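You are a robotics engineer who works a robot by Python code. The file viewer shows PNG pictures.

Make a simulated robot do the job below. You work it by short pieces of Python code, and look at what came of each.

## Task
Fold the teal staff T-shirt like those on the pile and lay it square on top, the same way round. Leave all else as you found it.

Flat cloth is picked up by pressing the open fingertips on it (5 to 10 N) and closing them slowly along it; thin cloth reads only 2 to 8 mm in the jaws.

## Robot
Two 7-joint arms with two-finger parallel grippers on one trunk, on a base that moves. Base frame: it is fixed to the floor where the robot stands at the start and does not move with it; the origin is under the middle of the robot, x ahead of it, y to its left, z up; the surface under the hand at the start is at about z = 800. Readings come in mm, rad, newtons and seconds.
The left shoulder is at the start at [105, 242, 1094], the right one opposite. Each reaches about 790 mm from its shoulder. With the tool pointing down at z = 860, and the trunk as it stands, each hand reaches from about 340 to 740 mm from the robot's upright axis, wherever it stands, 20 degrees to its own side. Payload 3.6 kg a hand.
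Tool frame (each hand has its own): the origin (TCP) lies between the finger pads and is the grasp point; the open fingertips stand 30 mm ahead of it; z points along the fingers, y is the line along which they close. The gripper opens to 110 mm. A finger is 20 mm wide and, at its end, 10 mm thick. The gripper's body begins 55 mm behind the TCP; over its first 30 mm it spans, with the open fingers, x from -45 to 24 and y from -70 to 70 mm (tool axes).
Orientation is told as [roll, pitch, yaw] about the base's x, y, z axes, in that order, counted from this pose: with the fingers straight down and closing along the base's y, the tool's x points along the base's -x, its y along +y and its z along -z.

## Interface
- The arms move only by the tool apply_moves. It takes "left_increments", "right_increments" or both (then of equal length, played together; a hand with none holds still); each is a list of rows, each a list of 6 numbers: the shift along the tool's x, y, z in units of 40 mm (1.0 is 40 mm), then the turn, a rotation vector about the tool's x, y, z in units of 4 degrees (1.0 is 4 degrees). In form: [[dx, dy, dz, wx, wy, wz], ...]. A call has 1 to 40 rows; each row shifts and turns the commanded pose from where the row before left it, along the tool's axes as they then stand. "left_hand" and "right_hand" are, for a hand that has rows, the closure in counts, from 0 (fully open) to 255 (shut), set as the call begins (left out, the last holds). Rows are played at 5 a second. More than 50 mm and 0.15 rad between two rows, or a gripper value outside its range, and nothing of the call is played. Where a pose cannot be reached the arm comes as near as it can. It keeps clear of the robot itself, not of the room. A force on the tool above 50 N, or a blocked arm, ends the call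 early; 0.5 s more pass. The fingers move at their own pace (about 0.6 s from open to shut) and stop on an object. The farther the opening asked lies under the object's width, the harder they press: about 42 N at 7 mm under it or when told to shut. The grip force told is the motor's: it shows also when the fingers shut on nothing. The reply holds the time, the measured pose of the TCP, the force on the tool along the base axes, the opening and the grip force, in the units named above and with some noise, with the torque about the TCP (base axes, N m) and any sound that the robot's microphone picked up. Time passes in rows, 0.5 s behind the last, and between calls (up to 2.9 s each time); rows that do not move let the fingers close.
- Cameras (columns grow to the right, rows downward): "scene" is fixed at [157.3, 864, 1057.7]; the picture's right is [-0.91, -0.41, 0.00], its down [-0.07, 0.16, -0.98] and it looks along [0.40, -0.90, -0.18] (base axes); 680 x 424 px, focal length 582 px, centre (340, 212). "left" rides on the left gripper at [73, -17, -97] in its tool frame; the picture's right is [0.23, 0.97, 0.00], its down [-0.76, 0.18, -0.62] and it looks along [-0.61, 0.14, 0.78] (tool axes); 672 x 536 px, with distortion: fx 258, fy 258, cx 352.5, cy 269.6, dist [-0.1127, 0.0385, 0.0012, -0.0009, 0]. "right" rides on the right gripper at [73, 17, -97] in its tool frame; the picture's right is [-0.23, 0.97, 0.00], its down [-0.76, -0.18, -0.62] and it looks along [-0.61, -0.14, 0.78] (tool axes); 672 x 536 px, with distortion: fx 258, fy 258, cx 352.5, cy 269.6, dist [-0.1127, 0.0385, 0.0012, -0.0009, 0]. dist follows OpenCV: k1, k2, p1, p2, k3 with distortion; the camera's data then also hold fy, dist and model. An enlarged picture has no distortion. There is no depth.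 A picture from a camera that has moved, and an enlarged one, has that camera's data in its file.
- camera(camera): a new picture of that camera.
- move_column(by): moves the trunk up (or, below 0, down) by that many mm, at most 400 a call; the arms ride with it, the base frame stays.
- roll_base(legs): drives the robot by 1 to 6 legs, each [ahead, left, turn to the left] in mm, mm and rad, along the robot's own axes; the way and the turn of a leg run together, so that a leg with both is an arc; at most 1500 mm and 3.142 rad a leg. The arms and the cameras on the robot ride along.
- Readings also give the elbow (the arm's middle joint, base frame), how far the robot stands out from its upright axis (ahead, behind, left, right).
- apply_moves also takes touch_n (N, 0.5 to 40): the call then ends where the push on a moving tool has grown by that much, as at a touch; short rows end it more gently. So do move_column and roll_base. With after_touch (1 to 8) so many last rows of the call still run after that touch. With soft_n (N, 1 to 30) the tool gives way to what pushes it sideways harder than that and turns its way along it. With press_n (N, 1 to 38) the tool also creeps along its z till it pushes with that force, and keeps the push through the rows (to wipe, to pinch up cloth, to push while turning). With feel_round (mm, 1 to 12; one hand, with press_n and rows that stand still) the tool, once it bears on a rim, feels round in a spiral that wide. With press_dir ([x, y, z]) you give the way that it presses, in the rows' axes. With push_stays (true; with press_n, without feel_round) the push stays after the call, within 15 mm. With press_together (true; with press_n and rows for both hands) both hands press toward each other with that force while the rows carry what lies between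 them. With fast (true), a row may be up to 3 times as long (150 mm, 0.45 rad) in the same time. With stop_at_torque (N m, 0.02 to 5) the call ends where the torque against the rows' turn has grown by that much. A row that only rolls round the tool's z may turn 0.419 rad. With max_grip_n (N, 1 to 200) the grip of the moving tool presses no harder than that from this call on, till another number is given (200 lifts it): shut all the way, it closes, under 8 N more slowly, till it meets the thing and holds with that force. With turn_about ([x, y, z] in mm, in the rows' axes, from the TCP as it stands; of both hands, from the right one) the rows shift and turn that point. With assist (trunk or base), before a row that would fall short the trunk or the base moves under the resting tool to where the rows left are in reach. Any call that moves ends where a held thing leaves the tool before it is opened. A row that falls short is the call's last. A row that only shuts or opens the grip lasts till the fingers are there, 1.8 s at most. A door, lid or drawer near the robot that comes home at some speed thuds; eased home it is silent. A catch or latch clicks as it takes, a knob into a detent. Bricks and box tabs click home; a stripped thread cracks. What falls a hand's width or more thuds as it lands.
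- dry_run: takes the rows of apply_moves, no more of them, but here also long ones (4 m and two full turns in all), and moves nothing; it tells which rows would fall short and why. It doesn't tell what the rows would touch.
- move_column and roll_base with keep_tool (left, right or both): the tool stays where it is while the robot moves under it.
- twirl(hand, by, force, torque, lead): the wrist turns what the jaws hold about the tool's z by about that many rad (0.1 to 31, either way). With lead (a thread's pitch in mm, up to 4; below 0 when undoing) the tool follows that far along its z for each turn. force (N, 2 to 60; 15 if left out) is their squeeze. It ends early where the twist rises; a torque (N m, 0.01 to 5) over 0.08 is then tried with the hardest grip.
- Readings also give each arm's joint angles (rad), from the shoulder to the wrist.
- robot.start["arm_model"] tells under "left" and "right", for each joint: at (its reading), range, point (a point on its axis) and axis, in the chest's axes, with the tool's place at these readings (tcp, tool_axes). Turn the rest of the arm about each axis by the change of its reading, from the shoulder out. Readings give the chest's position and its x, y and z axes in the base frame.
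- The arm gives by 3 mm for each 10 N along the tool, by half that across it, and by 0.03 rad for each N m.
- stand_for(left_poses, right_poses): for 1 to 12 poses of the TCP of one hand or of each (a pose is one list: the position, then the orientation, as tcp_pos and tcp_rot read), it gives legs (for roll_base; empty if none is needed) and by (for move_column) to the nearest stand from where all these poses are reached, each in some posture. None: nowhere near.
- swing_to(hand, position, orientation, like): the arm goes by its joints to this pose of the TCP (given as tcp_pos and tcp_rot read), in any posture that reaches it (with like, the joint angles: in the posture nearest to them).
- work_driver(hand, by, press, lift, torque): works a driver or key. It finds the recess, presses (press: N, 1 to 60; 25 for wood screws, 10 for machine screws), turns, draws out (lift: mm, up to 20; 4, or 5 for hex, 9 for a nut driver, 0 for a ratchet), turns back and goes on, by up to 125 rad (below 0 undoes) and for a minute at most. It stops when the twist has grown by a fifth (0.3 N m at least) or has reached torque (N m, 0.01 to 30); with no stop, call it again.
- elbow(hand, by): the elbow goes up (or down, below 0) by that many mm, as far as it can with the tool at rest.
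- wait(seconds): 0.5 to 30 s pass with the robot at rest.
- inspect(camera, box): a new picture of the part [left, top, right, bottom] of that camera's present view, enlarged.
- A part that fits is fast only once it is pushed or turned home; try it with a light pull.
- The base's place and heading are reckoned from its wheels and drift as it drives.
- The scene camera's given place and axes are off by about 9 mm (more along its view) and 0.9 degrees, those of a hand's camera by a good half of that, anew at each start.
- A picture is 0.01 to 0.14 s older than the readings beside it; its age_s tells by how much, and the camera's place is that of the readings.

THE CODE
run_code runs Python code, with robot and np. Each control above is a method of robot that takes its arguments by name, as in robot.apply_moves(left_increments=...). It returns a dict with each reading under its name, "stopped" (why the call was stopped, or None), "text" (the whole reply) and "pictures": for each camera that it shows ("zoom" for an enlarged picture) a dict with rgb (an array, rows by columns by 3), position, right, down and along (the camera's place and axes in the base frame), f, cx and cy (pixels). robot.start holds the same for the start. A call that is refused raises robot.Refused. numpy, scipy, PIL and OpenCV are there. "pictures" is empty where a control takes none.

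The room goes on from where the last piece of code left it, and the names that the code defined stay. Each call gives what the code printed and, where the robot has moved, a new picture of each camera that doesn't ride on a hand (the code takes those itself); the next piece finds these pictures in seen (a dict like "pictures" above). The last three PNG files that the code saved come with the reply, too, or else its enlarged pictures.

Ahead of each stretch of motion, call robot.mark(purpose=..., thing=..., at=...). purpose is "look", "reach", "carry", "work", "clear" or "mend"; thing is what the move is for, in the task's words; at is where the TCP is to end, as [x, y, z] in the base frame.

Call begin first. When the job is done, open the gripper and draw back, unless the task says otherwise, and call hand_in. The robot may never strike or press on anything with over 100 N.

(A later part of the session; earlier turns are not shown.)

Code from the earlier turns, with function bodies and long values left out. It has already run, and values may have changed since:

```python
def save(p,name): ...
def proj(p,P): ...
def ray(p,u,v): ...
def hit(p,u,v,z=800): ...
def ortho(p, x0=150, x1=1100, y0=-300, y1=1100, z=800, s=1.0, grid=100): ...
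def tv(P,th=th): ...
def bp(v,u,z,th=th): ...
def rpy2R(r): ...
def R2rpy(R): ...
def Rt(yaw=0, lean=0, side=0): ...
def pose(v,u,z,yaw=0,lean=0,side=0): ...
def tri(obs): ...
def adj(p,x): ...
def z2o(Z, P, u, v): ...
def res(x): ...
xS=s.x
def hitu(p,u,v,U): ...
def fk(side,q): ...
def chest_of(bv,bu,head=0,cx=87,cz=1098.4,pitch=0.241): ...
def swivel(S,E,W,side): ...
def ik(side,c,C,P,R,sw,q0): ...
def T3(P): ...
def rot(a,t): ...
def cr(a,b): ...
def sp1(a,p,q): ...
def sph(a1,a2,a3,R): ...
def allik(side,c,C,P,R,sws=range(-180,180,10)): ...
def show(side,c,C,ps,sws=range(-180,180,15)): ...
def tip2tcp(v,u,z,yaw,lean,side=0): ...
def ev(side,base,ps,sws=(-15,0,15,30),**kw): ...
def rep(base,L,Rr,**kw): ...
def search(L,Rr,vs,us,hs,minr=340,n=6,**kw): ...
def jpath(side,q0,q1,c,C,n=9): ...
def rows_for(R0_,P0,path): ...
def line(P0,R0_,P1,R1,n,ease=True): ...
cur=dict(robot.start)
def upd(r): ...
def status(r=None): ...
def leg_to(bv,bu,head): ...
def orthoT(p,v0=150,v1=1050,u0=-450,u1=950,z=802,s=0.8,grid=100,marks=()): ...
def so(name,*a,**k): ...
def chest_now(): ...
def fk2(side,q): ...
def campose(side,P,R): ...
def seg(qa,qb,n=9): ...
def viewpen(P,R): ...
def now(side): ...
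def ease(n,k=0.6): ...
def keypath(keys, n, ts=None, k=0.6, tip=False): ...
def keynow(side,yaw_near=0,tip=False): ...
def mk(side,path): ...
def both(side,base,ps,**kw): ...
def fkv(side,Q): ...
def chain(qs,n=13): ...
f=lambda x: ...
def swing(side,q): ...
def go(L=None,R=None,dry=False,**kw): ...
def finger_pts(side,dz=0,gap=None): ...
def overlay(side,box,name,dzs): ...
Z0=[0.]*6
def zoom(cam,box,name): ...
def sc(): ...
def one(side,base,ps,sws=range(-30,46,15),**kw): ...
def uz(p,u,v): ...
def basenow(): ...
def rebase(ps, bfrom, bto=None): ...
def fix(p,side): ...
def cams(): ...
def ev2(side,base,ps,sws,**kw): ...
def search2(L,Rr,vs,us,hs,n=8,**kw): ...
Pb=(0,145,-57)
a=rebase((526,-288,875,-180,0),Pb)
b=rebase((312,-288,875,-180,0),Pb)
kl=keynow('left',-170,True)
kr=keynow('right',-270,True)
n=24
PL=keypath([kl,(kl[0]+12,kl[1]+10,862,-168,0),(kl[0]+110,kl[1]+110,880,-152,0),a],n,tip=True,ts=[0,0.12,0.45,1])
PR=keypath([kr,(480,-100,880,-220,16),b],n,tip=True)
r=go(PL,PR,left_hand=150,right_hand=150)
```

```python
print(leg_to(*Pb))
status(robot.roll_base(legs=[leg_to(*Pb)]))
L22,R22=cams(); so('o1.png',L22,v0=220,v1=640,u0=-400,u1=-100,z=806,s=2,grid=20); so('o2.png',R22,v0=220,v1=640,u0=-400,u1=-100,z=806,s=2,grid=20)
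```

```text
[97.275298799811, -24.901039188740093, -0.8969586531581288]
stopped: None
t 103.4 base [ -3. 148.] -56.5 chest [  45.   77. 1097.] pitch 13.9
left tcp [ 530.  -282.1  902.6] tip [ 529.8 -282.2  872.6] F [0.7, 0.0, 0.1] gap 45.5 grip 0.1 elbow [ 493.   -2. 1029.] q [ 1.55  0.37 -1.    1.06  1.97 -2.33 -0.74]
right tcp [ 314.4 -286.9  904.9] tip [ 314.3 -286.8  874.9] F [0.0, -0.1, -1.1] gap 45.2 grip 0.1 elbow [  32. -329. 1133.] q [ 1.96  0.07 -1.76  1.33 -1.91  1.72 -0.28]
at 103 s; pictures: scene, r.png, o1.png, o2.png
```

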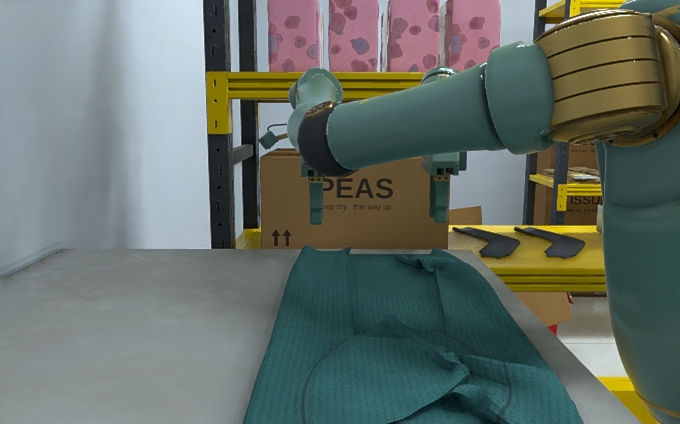

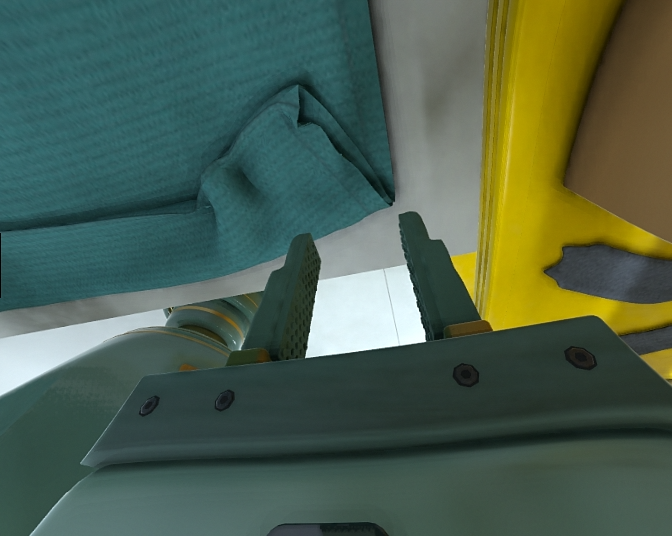

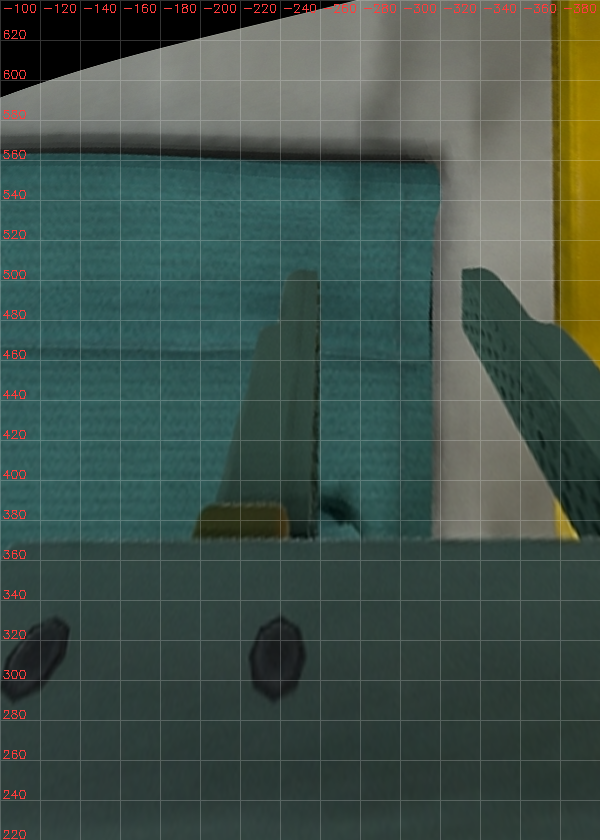

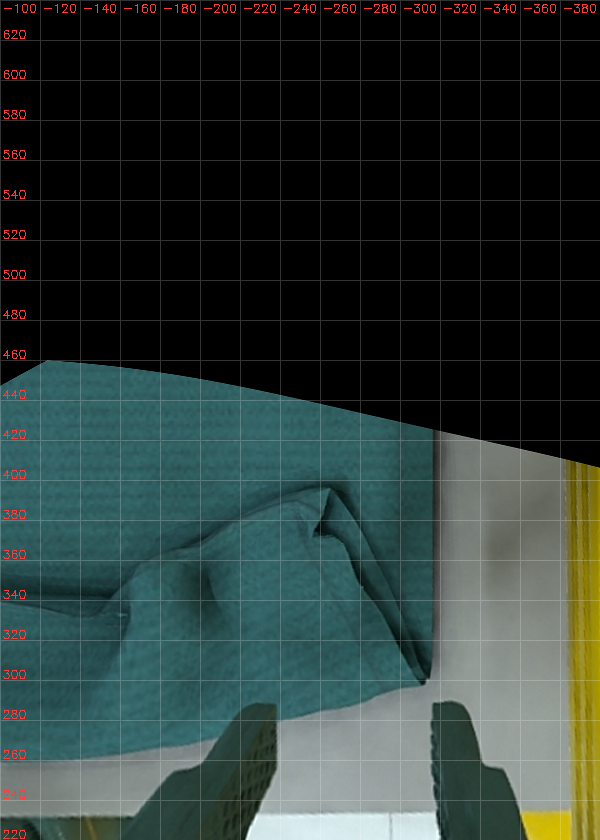

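```python
robot.mark(purpose='reach',thing='teal staff T-shirt',at=bp(526,-282,835))
kl=keynow('left',-180,True); kr=keynow('right',-180,True)
r=go(keypath([kl,(526,-282,835,-180,0),(526,-282,811,-180,0)],6,tip=True),keypath([kr,(315,-272,835,-180,0),(315,-272,811,-180,0)],6,tip=True),left_hand=157,right_hand=157)
if r:
    status(robot.apply_moves(left_increments=[Z0]*5,right_increments=[Z0]*5,press_n=8))
    print(cur['left_moment'],cur['right_moment'])
    zoom('left',[260,140,480,300],'z.png'); zoom('right',[250,150,470,310],'z2.png')
```

```text
left max step mm 13 deg 0.2
right max step mm 14 deg 0.2
stopped: None
left joints allow a turn about the tool's z of: [2.094, -4.014]|right joints allow a turn about the tool's z of: [3.491, -2.793]
t 105.8 base [ -3. 148.] -56.4 chest [  45.   77. 1097.] pitch 13.9
left tcp [ 525.2 -282.5  841.3] tip [ 525.3 -282.6  811.3] F [-0.6, -0.3, -0.3] gap 42.5 grip 0.1 elbow [486.   4. 995.] q [ 1.43  0.36 -0.99  1.05  1.79 -2.17 -0.85]
right tcp [ 316.3 -272.6  840.7] tip [ 316.1 -272.5  810.7] F [0.9, 0.0, -0.5] gap 42.3 grip 0.0 elbow [  37. -328. 1095.] q [ 1.84  0.04 -1.81  1.34 -1.97  1.61 -0.18]
stopped: None
left joints allow a turn about the tool's z of: [2.094, -4.014]|right joints allow a turn about the tool's z of: [3.491, -2.793]
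t 106.9 base [ -3. 148.] -56.4 chest [  44.   75. 1098.] pitch 13.8
left tcp [ 525.7 -283.4  834.1] tip [ 525.8 -283.5  804.1] F [-0.6, 0.8, 7.1] gap 42.5 grip 0.0 elbow [484.   3. 993.] q [ 1.42  0.35 -0.98  1.04  1.76 -2.15 -0.88]
right tcp [ 316.8 -272.7  834.4] tip [ 316.8 -272.8  804.4] F [-0.6, 0.4, 6.9] gap 42.3 grip 0.0 elbow [  37. -326. 1088.] q [ 1.82  0.04 -1.81  1.33 -1.98  1.6  -0.18]
[-0.02, 0.03, 0.0] [-0.08, 0.0, -0.01]
at 107 s; pictures: scene, z.png, z2.png
```

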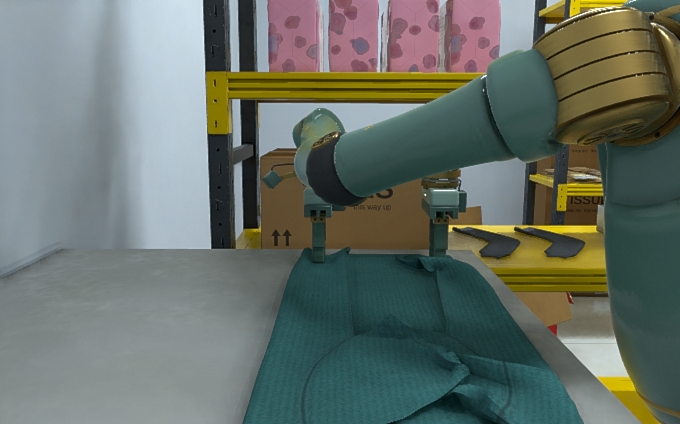

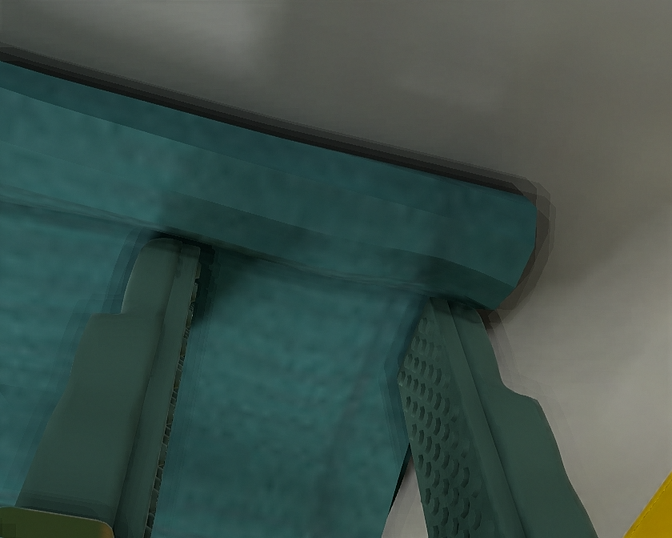

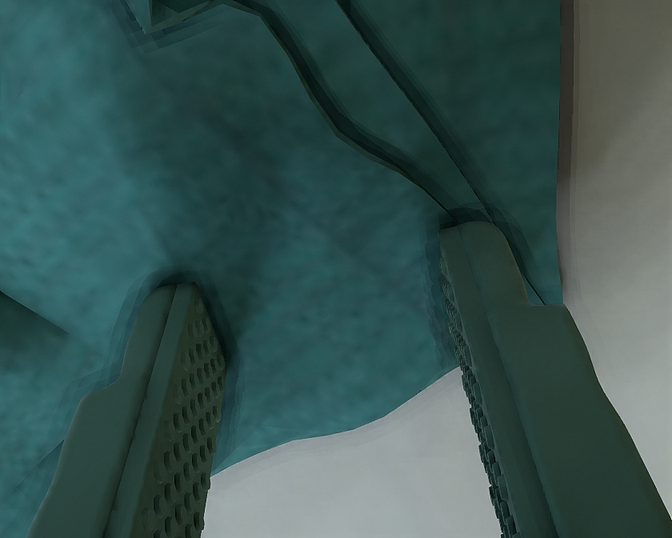

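```python
robot.mark(purpose='work',thing='teal staff T-shirt',at=bp(526,-268,834))
status(robot.apply_moves(left_increments=[[0,-0.19,0,0,0,0]]*2+[Z0]*4,right_increments=[[0,-0.19,0,0,0,0]]*2+[Z0]*4,left_hand=255,right_hand=255,press_n=8,max_grip_n=30))
zoom('left',[220,90,500,300],'z.png'); zoom('right',[220,90,500,300],'z2.png');
```

```text
stopped: None
left joints allow a turn about the tool's z of: [2.094, -4.014]|right joints allow a turn about the tool's z of: [3.491, -2.793]
t 108.5 base [ -3. 148.] -56.4 chest [  44.   75. 1098.] pitch 13.8
left tcp [ 524.7 -267.6  834.7] tip [ 524.8 -267.7  804.7] F [-0.3, -1.5, 5.8] gap 4.3 grip 33.0 elbow [494.  19. 985.] q [ 1.39  0.41 -0.99  1.15  1.8  -2.17 -0.83]
right tcp [ 315.2 -257.5  834.8] tip [ 315.4 -257.5  804.8] F [0.4, 1.3, 7.4] gap 2.4 grip 28.1 elbow [  40. -323. 1088.] q [ 1.82  0.03 -1.81  1.38 -1.99  1.59 -0.12]
at 109 s; pictures: scene, z.png, z2.png
```

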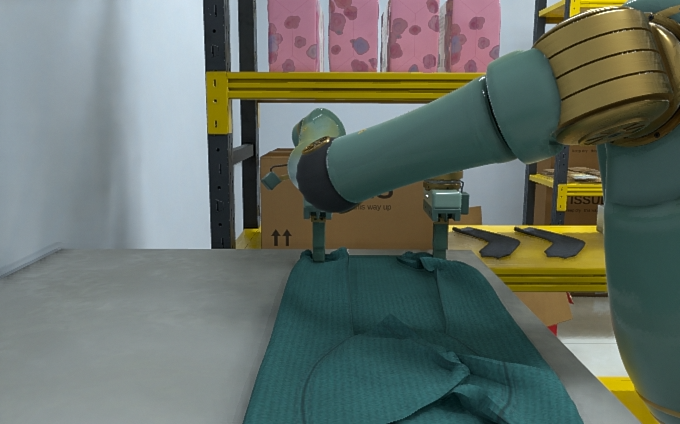

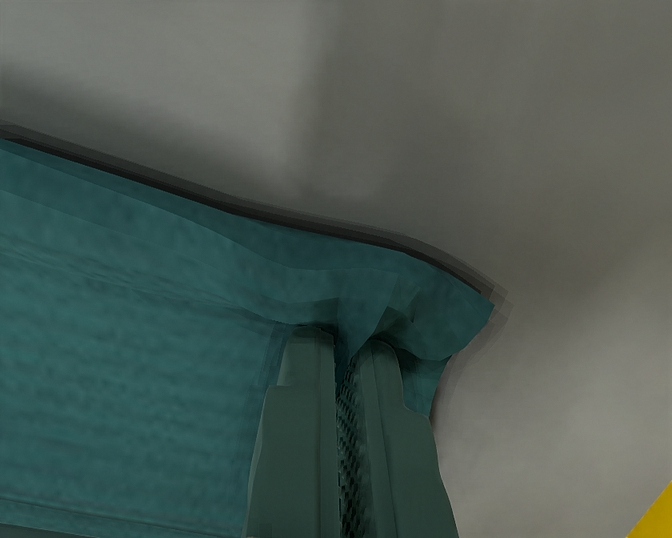

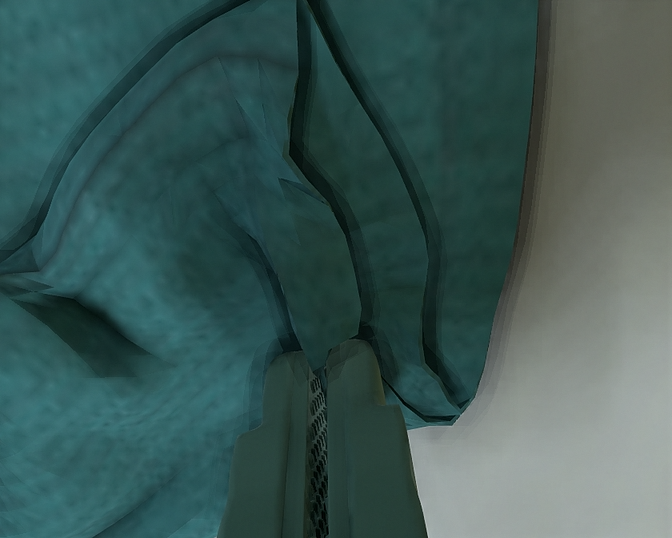

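```python
robot.mark(purpose='mend',thing='teal staff T-shirt',at=bp(524,-296,833))
kl=keynow('left',-180,True); kr=keynow('right',-180,True)
r=go(keypath([kl,(524,-284,808,-180,0,1.5),(523,-295,808,-180,0,3.8)],5,tip=True,k=0),keypath([kr,(316,-278,808,-180,0,1.5),(317,-293,808,-180,0,3.5)],5,tip=True,k=0),left_hand=128,right_hand=118)
if r:
    Za=fix(zoom('left',[220,90,500,300],'z.png'),'left'); Zb=fix(zoom('right',[220,90,500,300],'z2.png'),'right')
```

```text
left max step mm 7 deg 1.1
right max step mm 8 deg 1.0
stopped: None
left joints allow a turn about the tool's z of: [2.094, -4.014]|right joints allow a turn about the tool's z of: [3.665, -2.618]
t 110.1 base [ -3. 148.] -56.4 chest [  44.   75. 1098.] pitch 13.8
left tcp [ 522.9 -296.1  835. ] tip [ 522.7 -294.   805.1] F [0.6, 0.7, 2.1] gap 54.2 grip 0.0 elbow [ 466.  -24. 1007.] q [ 1.48  0.24 -1.    0.83  1.77 -2.19 -0.93]
right tcp [ 316.2 -294.9  836.6] tip [ 316.  -293.2  806.6] F [-1.3, 0.6, 5.6] gap 59.3 grip 0.1 elbow [  34. -330. 1086.] q [ 1.81  0.06 -1.8   1.24 -1.92  1.61 -0.31]
at 110 s; pictures: scene, z.png, z2.png
```

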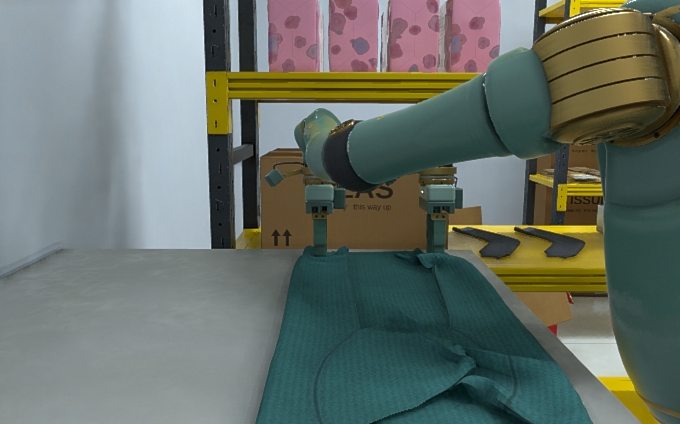

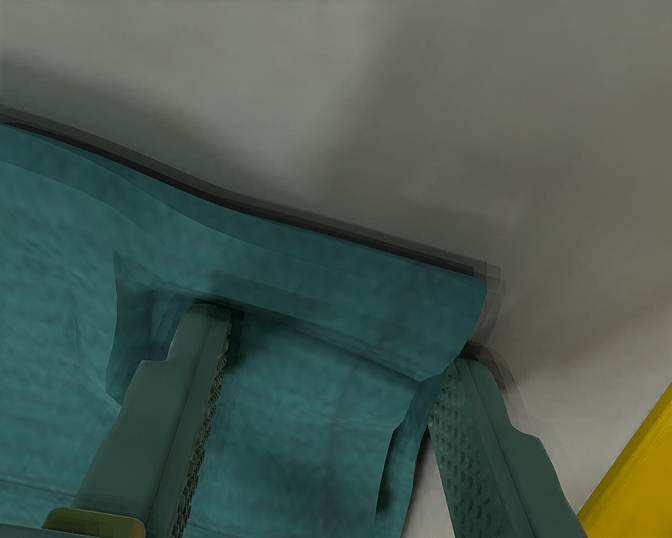

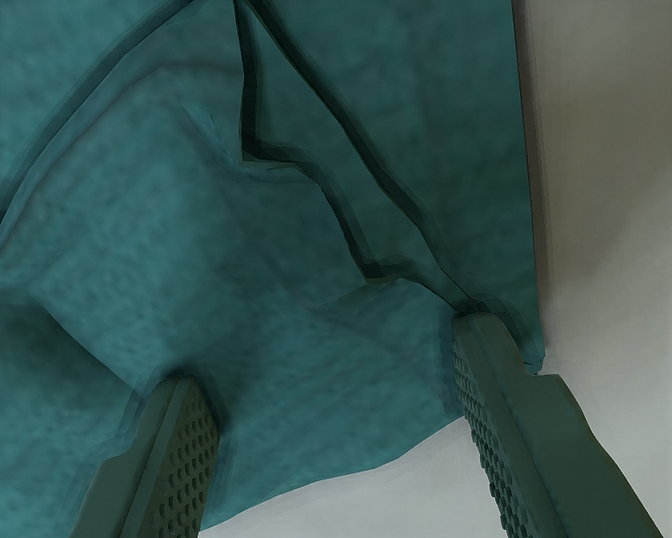

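```python
L23,R23=cams(); so('o1.png',L23,v0=380,v1=620,u0=-400,u1=-180,z=804,s=3,grid=20); so('o2.png',R23,v0=220,v1=460,u0=-400,u1=-180,z=804,s=3,grid=20)
print(cur['left_moment'],cur['right_moment'])
```

```text
[-0.02, -0.06, 0.01] [-0.21, -0.05, -0.02]
at 110 s; pictures: r.png, o1.png, o2.png
```

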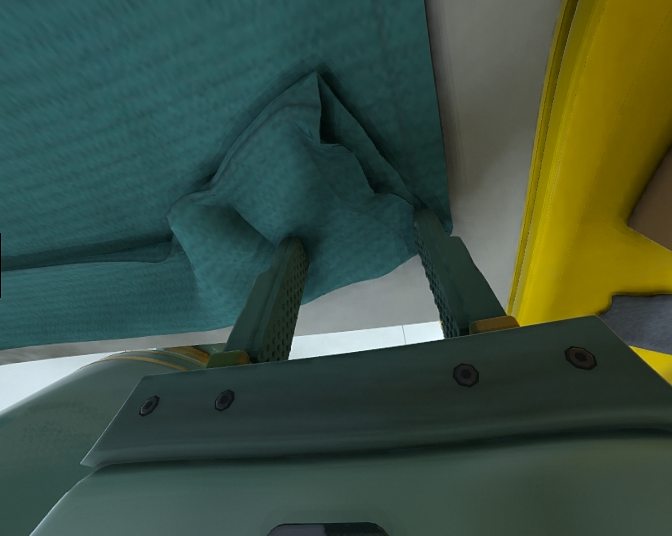

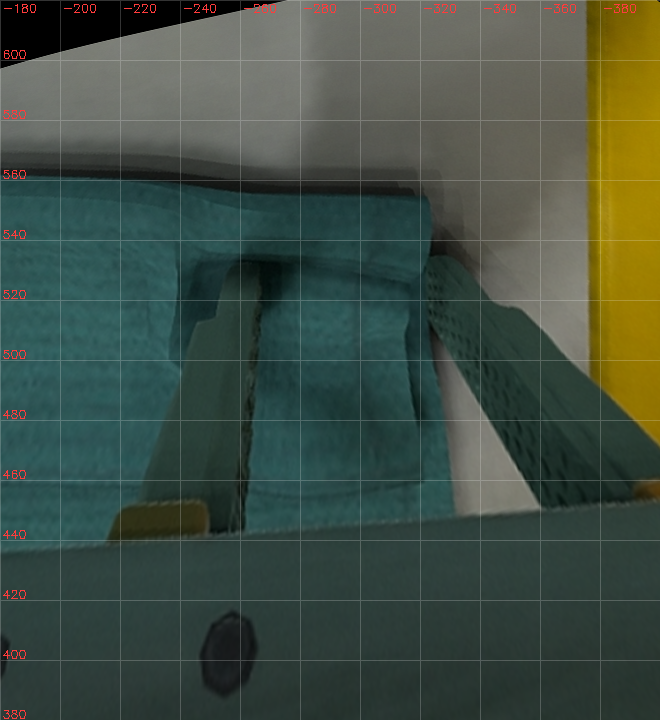

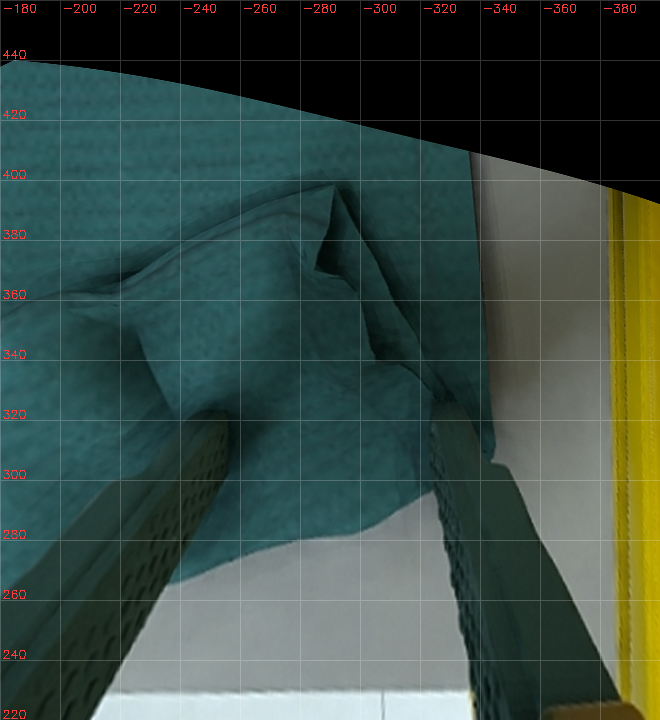

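```python
kl=keynow('left',-180,True); kr=keynow('right',-180,True)
robot.mark(purpose='mend',thing='teal staff T-shirt',at=bp(521,-306,833))
r=go(keypath([kl,(kl[0],kl[1],817,-180,0,3.8),(521,-304,819,-180,0,3.8),(521,-305,809,-180,0,3.8)],7,tip=True,k=0,ts=[0,.3,.7,1]),keypath([kr,(kr[0],kr[1],819,-180,0,3.5),(320,-320,821,-180,0,3.5),(320,-321,809,-180,0,3.5)],7,tip=True,k=0,ts=[0,.3,.7,1]))
if r:
    status(robot.apply_moves(left_increments=[Z0]*5,right_increments=[Z0]*5,press_n=8))
    def offs():
        for s_ in ('left','right'):
            M=np.array(cur[s_+'_moment']); F=np.array(cur[s_+'_contact_force']); R=now(s_)[1]; Mt=R.T@M; Ft=R.T@F
            print(s_,'push sits at tool y = %.0f mm'%((1000*Mt[0]+30*Ft[1])/Ft[2]), np.round(keynow(s_,-180,True),1))
    offs(); zoom('left',[220,90,500,300],'z.png'); zoom('right',[220,90,500,300],'z2.png')
```

```text
left max step mm 7 deg 0.2
right max step mm 14 deg 0.3
stopped: None
left joints allow a turn about the tool's z of: [1.92, -4.014]|right joints allow a turn about the tool's z of: [3.665, -2.618]
t 112.7 base [ -3. 148.] -56.4 chest [  46.   76. 1097.] pitch 13.9
left tcp [ 521.4 -309.1  836.4] tip [ 521.5 -307.   806.5] F [0.8, 0.0, 0.0] gap 54.2 grip 0.0 elbow [ 452.  -42. 1014.] q [ 1.51  0.19 -1.    0.74  1.73 -2.15 -0.98]
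right tcp [ 320.5 -320.8  836.2] tip [ 320.6 -318.8  806.3] F [0.2, -0.4, 0.6] gap 59.7 grip 0.1 elbow [  34. -328. 1085.] q [ 1.81  0.05 -1.8   1.13 -1.89  1.61 -0.41]
stopped: None
left joints allow a turn about the tool's z of: [1.92, -4.014]|right joints allow a turn about the tool's z of: [3.665, -2.618]
t 113.9 base [ -3. 148.] -56.4 chest [  44.   76. 1098.] pitch 13.8
left tcp [ 521.2 -307.9  831.3] tip [ 521.3 -306.   801.4] F [-0.8, 1.2, 7.6] gap 54.0 grip 0.0 elbow [ 450.  -39. 1016.] q [ 1.5   0.19 -1.    0.73  1.71 -2.13 -0.99]
right tcp [ 320.6 -321.8  831.9] tip [ 320.8 -320.   802. ] F [0.0, -1.9, 9.6] gap 59.6 grip 0.2 elbow [  35. -326. 1082.] q [ 1.8   0.05 -1.81  1.13 -1.89  1.6  -0.41]
left push sits at tool y = 11 mm [ 521.3 -306.   801.4 -180.     0.2    3.6]
right push sits at tool y = 4 mm [ 320.8 -320.   802.  -180.     0.3    3.5]
at 114 s; pictures: scene, z.png, z2.png
```

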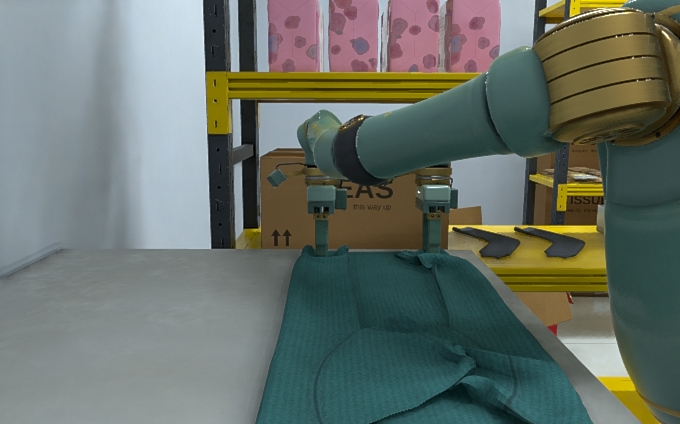

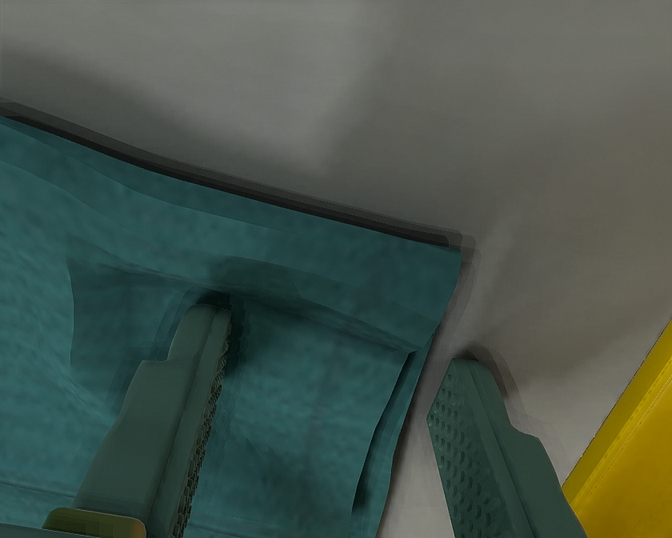

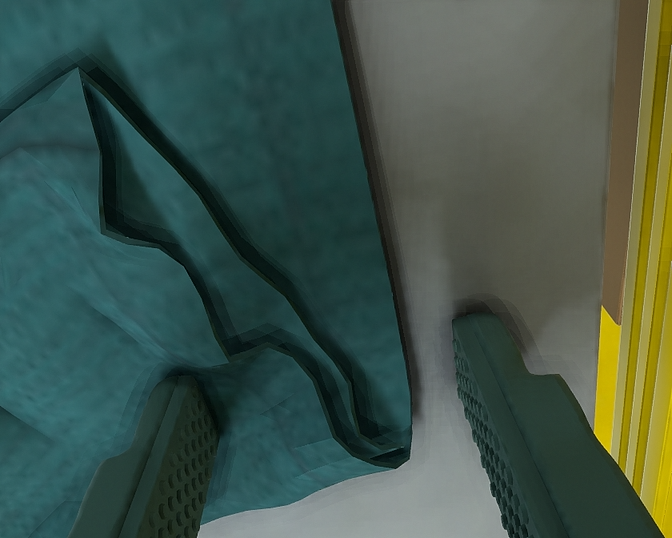

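```python
def cnt(g): return int(round(255*(1-g/110)))
def step(side,du,tilt,yaw=-180,n=2):
    k=keynow(side,yaw,True); k2=(k[0],k[1]+du,k[2],k[3],k[4],tilt)
    P,R=now(side); return rows_for(R,P,keypath([k,k2],n,tip=True,k=0))
robot.mark(purpose='work',thing='teal staff T-shirt',at=bp(521,-284,832))
for gl,gr,dl,dr,tl,tr in ((40,44,7,8,5.2,4.9),(26,28,7,8,7.4,7.1)):
    r=robot.apply_moves(left_increments=step('left',dl,tl)+[Z0],right_increments=step('right',dr,tr)+[Z0],left_hand=cnt(gl),right_hand=cnt(gr),press_n=8); upd(r); offs(); print(cur['left_finger_gap'],cur['right_finger_gap'])
zoom('left',[220,90,500,300],'z.png'); zoom('right',[220,90,500,300],'z2.png');
```

```text
left push sits at tool y = 2 mm [ 521.1 -301.4  803.3 -180.     0.4    5. ]
right push sits at tool y = 16 mm [ 320.3 -315.3  803.4 -180.2    0.1    4.9]
38.1 43.2
left push sits at tool y = 20 mm [ 520.6 -294.1  802.7 -179.7    0.5    7.5]
right push sits at tool y = 19 mm [ 320.2 -305.7  803.4 -180.1    0.2    7.1]
24.6 27.4
at 116 s; pictures: scene, z.png, z2.png
```

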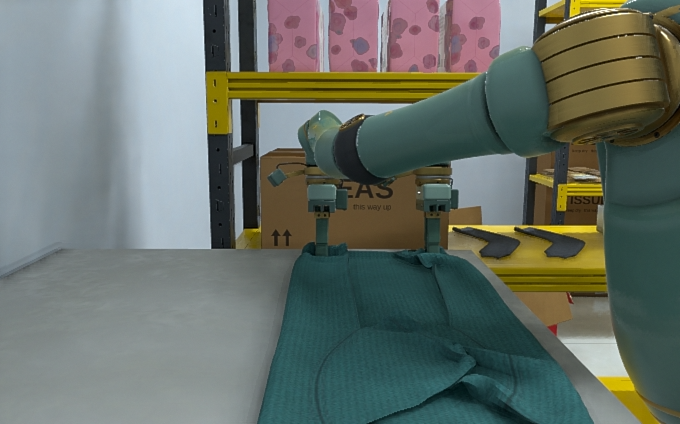

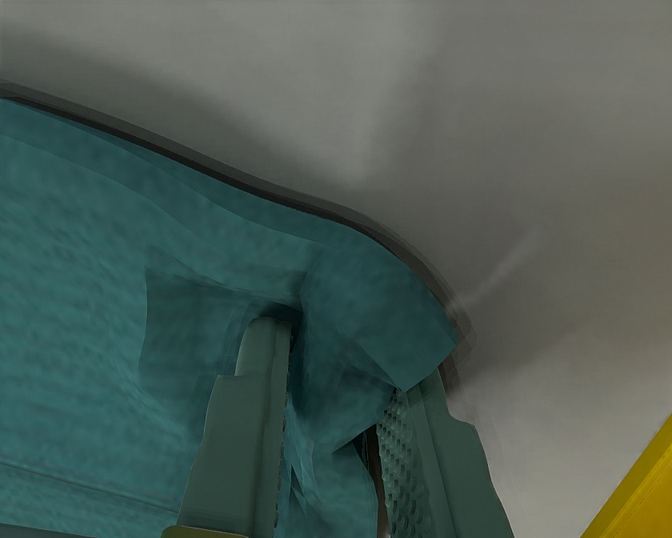

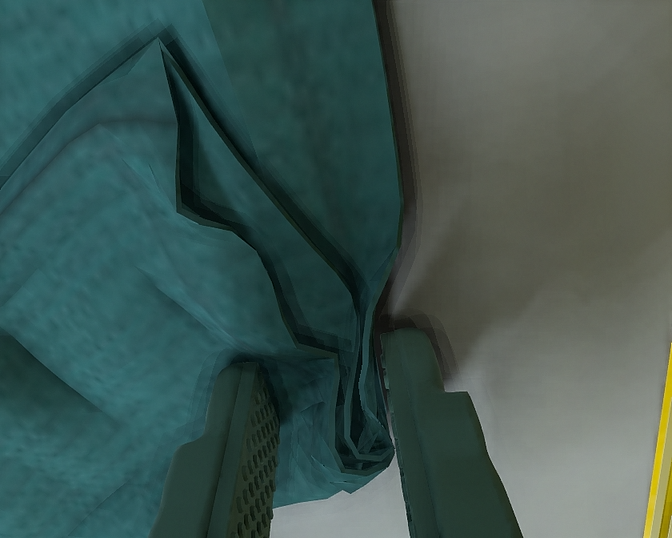

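```python
status(robot.apply_moves(left_increments=step('left',8,10)+[Z0]*2,right_increments=step('right',9,9.5)+[Z0]*2,left_hand=255,right_hand=255,press_n=6,max_grip_n=40))
Za=zoom('left',[220,90,500,300],'z.png'); Zb=zoom('right',[220,90,500,300],'z2.png')
```

```text
stopped: None
left joints allow a turn about the tool's z of: [2.094, -4.014]|right joints allow a turn about the tool's z of: [3.491, -2.443]
t 116.5 base [ -3. 148.] -56.4 chest [  44.   75. 1098.] pitch 13.8
left tcp [ 519.6 -289.7  831.8] tip [ 519.8 -284.3  802.3] F [-1.1, -1.8, 6.0] gap 7.4 grip 11.1 elbow [ 446.  -45. 1018.] q [ 1.51  0.17 -1.02  0.69  1.8  -2.29 -0.9 ]
right tcp [ 321.3 -300.   833.2] tip [ 321.5 -295.   803.6] F [0.8, -0.8, 4.4] gap 8.0 grip 5.1 elbow [  36. -329. 1074.] q [ 1.77  0.05 -1.77  1.13 -1.83  1.62 -0.43]
at 117 s; pictures: scene, z.png, z2.png
```

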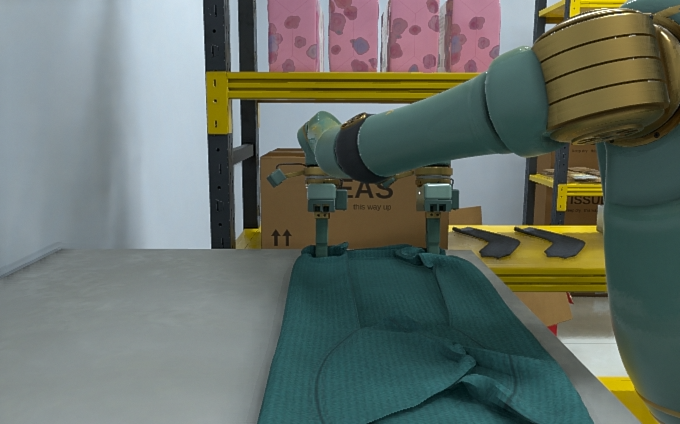

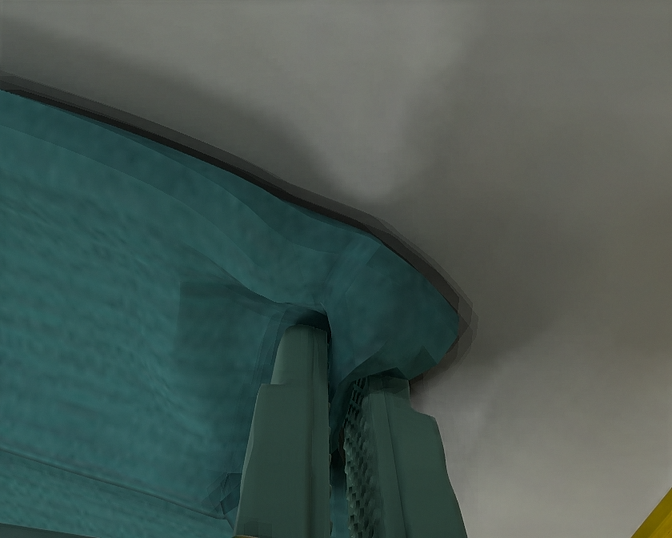

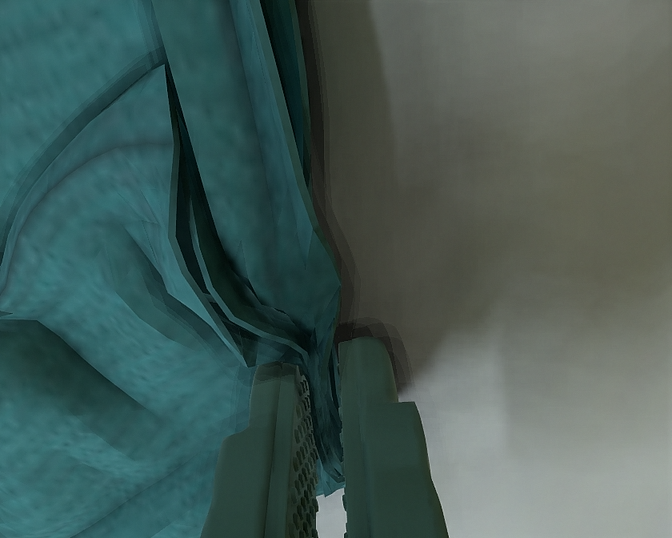

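```python
robot.mark(purpose='work',thing='teal staff T-shirt',at=bp(520,-125,1015))
kl=keynow('left',-180,True); kr=keynow('right',-180,True)
n=12
r=go([now('left')]+keypath([kl,(520,-265,845,-180,0,7),(520,-205,925,-180,0,0),(520,-130,985,-180,0,-8)],n,tip=True),[now('right')]+keypath([kr,(321,-275,845,-180,0,7),(320,-212,925,-180,0,0),(318,-132,985,-180,0,-8)],n,tip=True))
if r: L24,R24=cams()
```

```text
left max step mm 28 deg 2.0
right max step mm 29 deg 2.0
stopped: None
left joints allow a turn about the tool's z of: [2.967, -4.014]|right joints allow a turn about the tool's z of: [3.316, -2.967]
t 119.5 base [ -3. 148.] -56.4 chest [  45.   75. 1098.] pitch 13.8
left tcp [ 521.4 -124.4 1014.1] tip [ 521.3 -128.7  984.4] F [-1.4, 0.3, -0.5] gap 7.2 grip 9.4 elbow [ 571.  158. 1080.] q [ 1.66  0.96 -1.    1.85  2.48 -2.4  -0.39]
right tcp [ 316.4 -128.2 1013.7] tip [ 316.3 -132.1  984. ] F [-0.3, -0.1, 0.4] gap 4.1 grip 37.2 elbow [  70. -260. 1218.] q [ 2.24 -0.17 -1.62  1.51 -1.85  1.9   0.06]
at 120 s; pictures: scene, l.png, r.png
```

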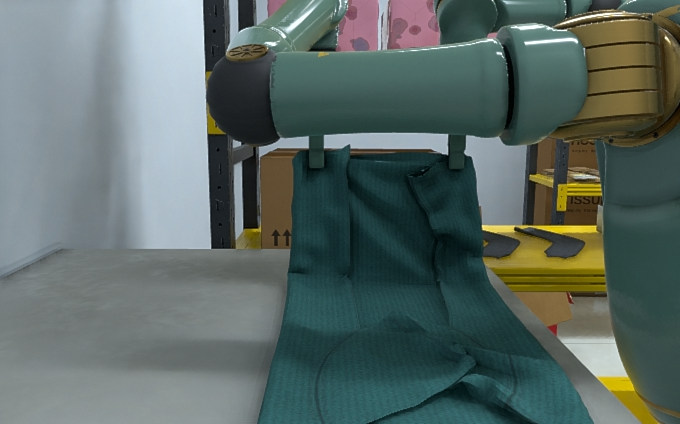

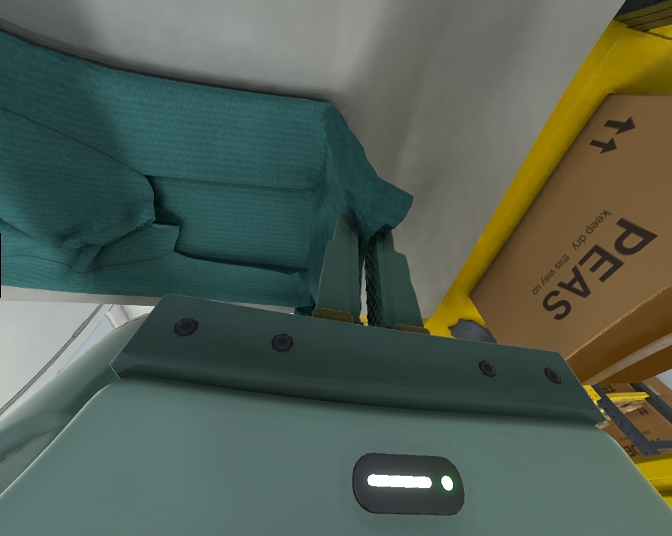

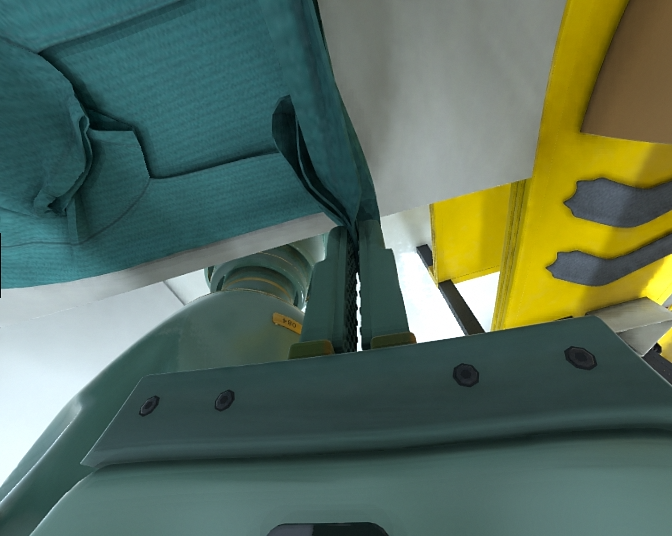

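```python
for sd in (-35,-45):
    L=[(515,200,985,-180,0,-8),(512,305,835,-180,0,sd)]; Rr=[(312,200,985,-180,0,-8),(308,305,835,-180,0,sd)]
    b=search2(L,Rr,range(-120,41,40),range(330,541,30),range(-40,1,10))
    for ps in L: one('left',b,ps)
    for ps in Rr: one('right',b,ps)
```

```text
[(33, -40, 510, -30), (33, -40, 450, -20), (32, 0, 540, -30), (30, -40, 390, -10), (28, 0, 510, -30), (24, 0, 540, -40), (24, -40, 330, 0), (22, 0, 480, -20)]
left (-40, 510, -30) (515, 200, 985, -180, 0, -8) d 565 sw -30..30 best 0 mg 0.46 [ 1.99  0.06 -1.5   0.91  2.33 -1.96 -1.11] el u 506
left (-40, 510, -30) (512, 305, 835, -180, 0, -35) d 421 sw -30..45 best -30 mg 0.72 [ 1.15  0.65 -0.92  1.79  1.61 -1.49 -1.28] el u 716
right (-40, 510, -30) (312, 200, 985, -180, 0, -8) d 397 sw -15..45 best 15 mg 0.61 [ 2.23  0.44 -1.69  1.9  -1.93  1.98  0.25] el u 12
right (-40, 510, -30) (308, 305, 835, -180, 0, -35) d 427 sw 15..45 best 15 mg 0.23 [ 1.88 -0.17 -1.87  1.76 -2.54  2.36  0.52] el u 166
[(28, 0, 540, -30), (21, 0, 420, -10), (19, 0, 480, -20), (19, -40, 330, 0), (18, 0, 510, -30), (16, -40, 390, -10), (15, -40, 450, -20), (14, -40, 510, -30)]
left (0, 540, -30) (515, 200, 985, -180, 0, -8) d 566 sw -30..45 best 0 mg 0.37 [ 1.99 -0.03 -1.48  0.9   2.31 -1.96 -1.03] el u 512
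left (0, 540, -30) (512, 305, 835, -180, 0, -45) d 395 sw -30..45 best -30 mg 0.60 [ 1.07  0.65 -0.95  1.91  1.43 -1.24 -1.28] el u 750
right (0, 540, -30) (312, 200, 985, -180, 0, -8) d 361 sw -15..45 best 0 mg 0.46 [ 2.02  0.59 -1.43  2.05 -2.23  2.31  0.1 ] el u 13
right (0, 540, -30) (308, 305, 835, -180, 0, -45) d 397 sw 15..45 best 30 mg 0.16 [ 2.04 -0.25 -2.06  1.9  -2.33  2.22  0.76] el u 192
at 120 s; pictures: none, as the robot has not moved
```

```python
robot.mark(purpose='work',thing='teal staff T-shirt',at=bp(520,200,1014))
b=basenow()
status(robot.roll_base(legs=[leg_to(b[0]-4,b[1]+328,b[2])]))
Sa=sc(); save(Sa,'s.png')
status(robot.roll_base(legs=[leg_to(-14,480,-22)],keep_tool='both'))
L25,R25=cams(); so('o1.png',L25,v0=200,v1=650,u0=-100,u1=500,z=804,s=1.6,grid=50); so('o2.png',R25,v0=200,v1=650,u0=-100,u1=500,z=804,s=1.6,grid=50)
```

```text
stopped: None
t 122.5 base [ -6. 481.] -56.9 chest [  41.  409. 1098.] pitch 13.9
left tcp [ 515.8  205.6 1014.8] tip [515.7 201.4 985.1] F [-0.4, -0.3, 0.7] gap 7.2 grip 9.9 elbow [ 561.  488. 1079.] q [ 1.66  0.96 -1.01  1.85  2.48 -2.4  -0.39]
right tcp [ 311.4  202.1 1012.3] tip [311.3 198.2 982.6] F [0.2, 0.8, -0.2] gap 4.1 grip 37.5 elbow [  66.   77. 1215.] q [ 2.24 -0.17 -1.62  1.51 -1.85  1.89  0.06]
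stopped: None
t 128.2 base [-11. 479.] -21.8 chest [  66.  450. 1098.] pitch 13.8
left tcp [ 519.   210.7 1014.1] tip [519.  206.5 984.4] F [0.4, -0.4, 0.2] gap 7.2 grip 9.9 elbow [ 432.  491. 1092.] q [ 1.75 -0.15 -0.96  0.94  2.06 -2.4  -0.88]
right tcp [ 313.9  207.4 1013.8] tip [313.8 203.4 984.1] F [-0.1, 0.1, -0.1] gap 4.1 grip 37.2 elbow [ 164.  -20. 1212.] q [ 2.27  0.61 -1.69  2.15 -1.87  1.97  0.48]
at 128 s; pictures: scene, r.png, o1.png, o2.png
```

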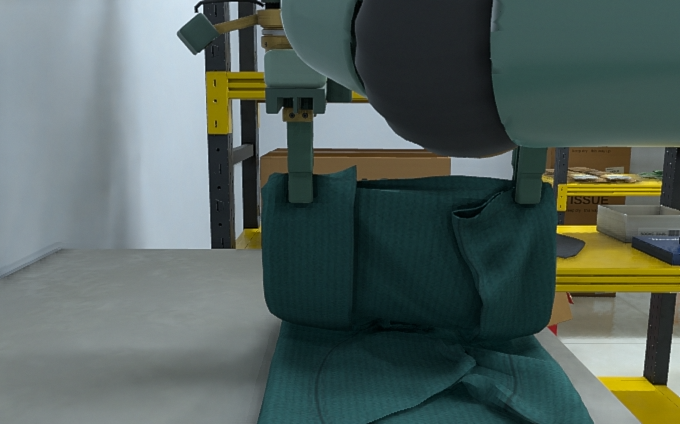

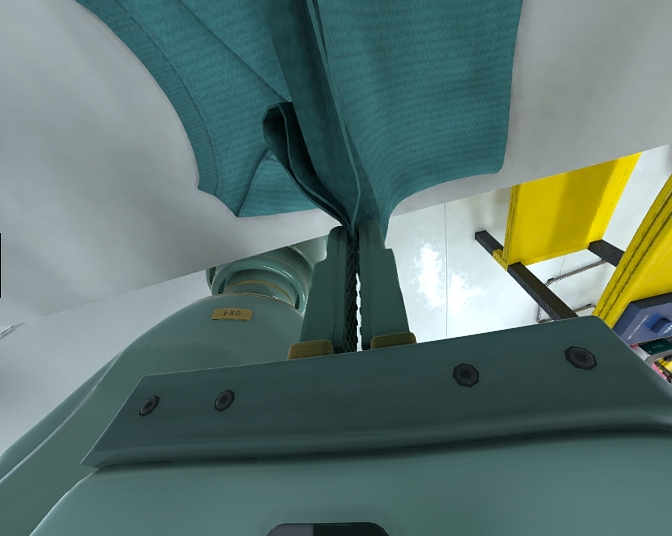

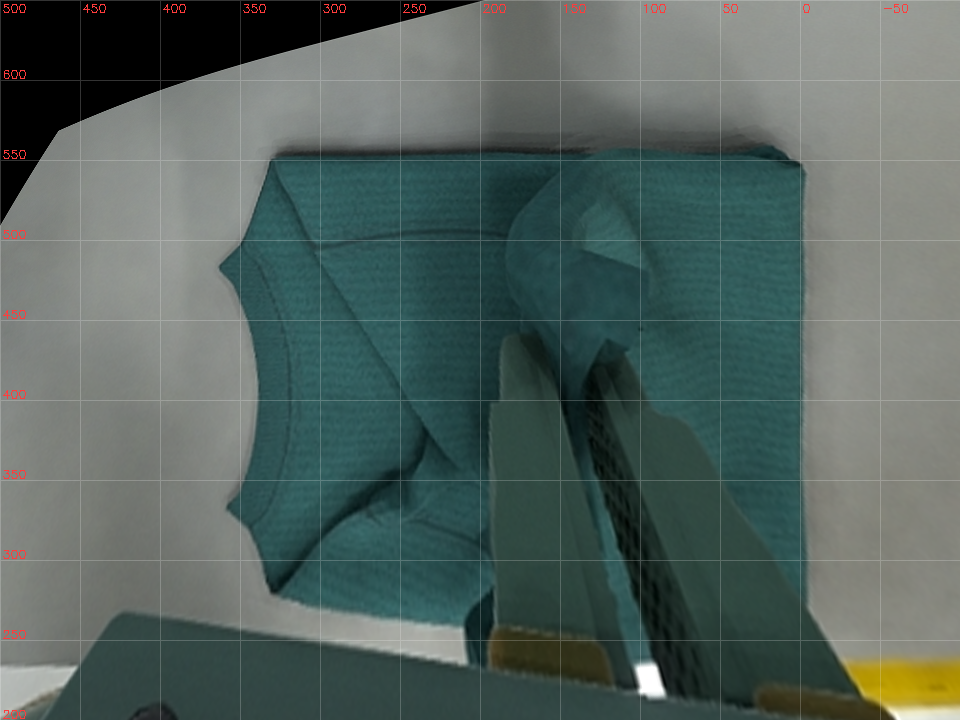

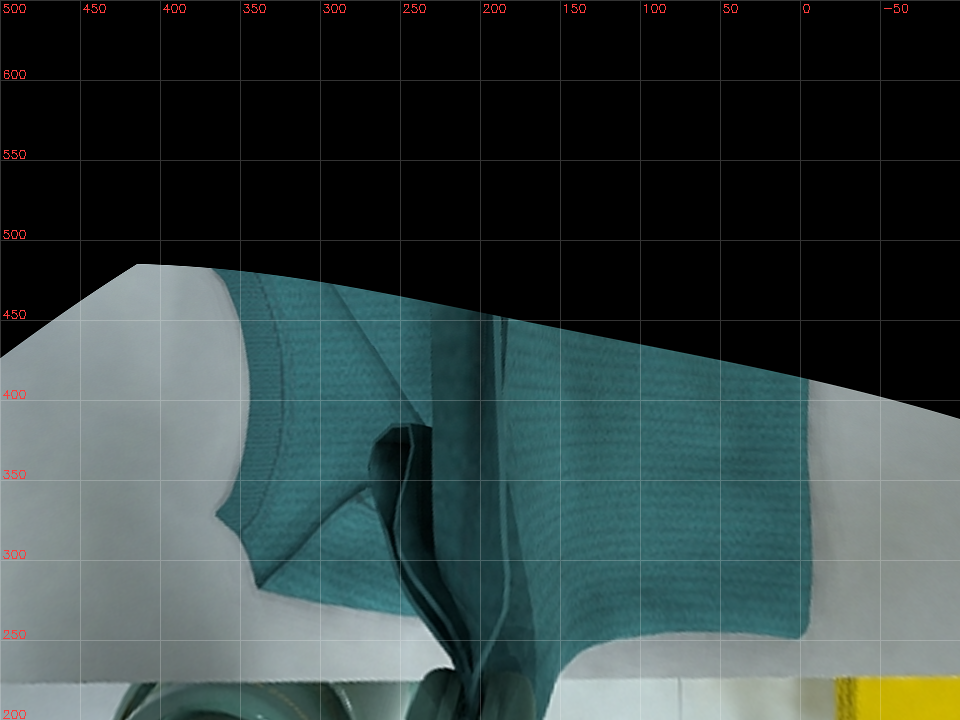

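```python
robot.mark(purpose='work',thing='teal staff T-shirt',at=bp(511,320,848))
kl=keynow('left',-180,True); kr=keynow('right',-180,True)
n=13
r=go(keypath([kl,(515,258,918,-180,0,-22),(512,290,858,-180,0,-35),(511,300,825,-180,0,-42)],n,tip=True),keypath([kr,(310,256,918,-180,0,-22),(307,286,858,-180,0,-35),(306,296,825,-180,0,-42)],n,tip=True))
if r:
    L26,R26=cams(); so('o1.png',L26,v0=200,v1=650,u0=-100,u1=500,z=808,s=1.6,grid=50); so('o2.png',R26,v0=200,v1=650,u0=-100,u1=500,z=808,s=1.6,grid=50)
```

```text
left max step mm 21 deg 3.5
right max step mm 21 deg 3.6
stopped: stopped in row 13 (left hand): the arm was blocked (forearm on something outside); the commanded pose is now the measured one
left joints allow a turn about the tool's z of: [1.571, -4.363]|right joints allow a turn about the tool's z of: [2.443, -4.014]|the left forearm leant on something, up to 46 N|hardest press of base, trunk or arm so far: 45 N|stops so far: 1|stopped in row 13 (left hand): the arm was blocked (forearm on something outside); the commanded pose is now the measured one
t 132.3 base [-11. 479.] -21.8 chest [  66.  450. 1098.] pitch 13.8
left tcp [513.8 320.8 854.8] tip [514.1 300.9 832.3] F [-0.9, -0.2, -0.1] gap 7.0 grip 8.3 elbow [398. 685. 876.] q [ 0.91  0.37 -0.65  1.82  1.51 -1.67 -1.4 ]
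right tcp [306.6 314.8 849.2] tip [306.5 294.9 826.8] F [-0.1, -0.1, 1.2] gap 4.1 grip 37.5 elbow [ 304.  199. 1152.] q [ 2.06 -0.24 -2.07  1.9  -2.15  2.09  0.94]
at 132 s; hardest press of base, trunk or arm so far: 45 N; pictures: scene, r.png, o1.png, o2.png
```

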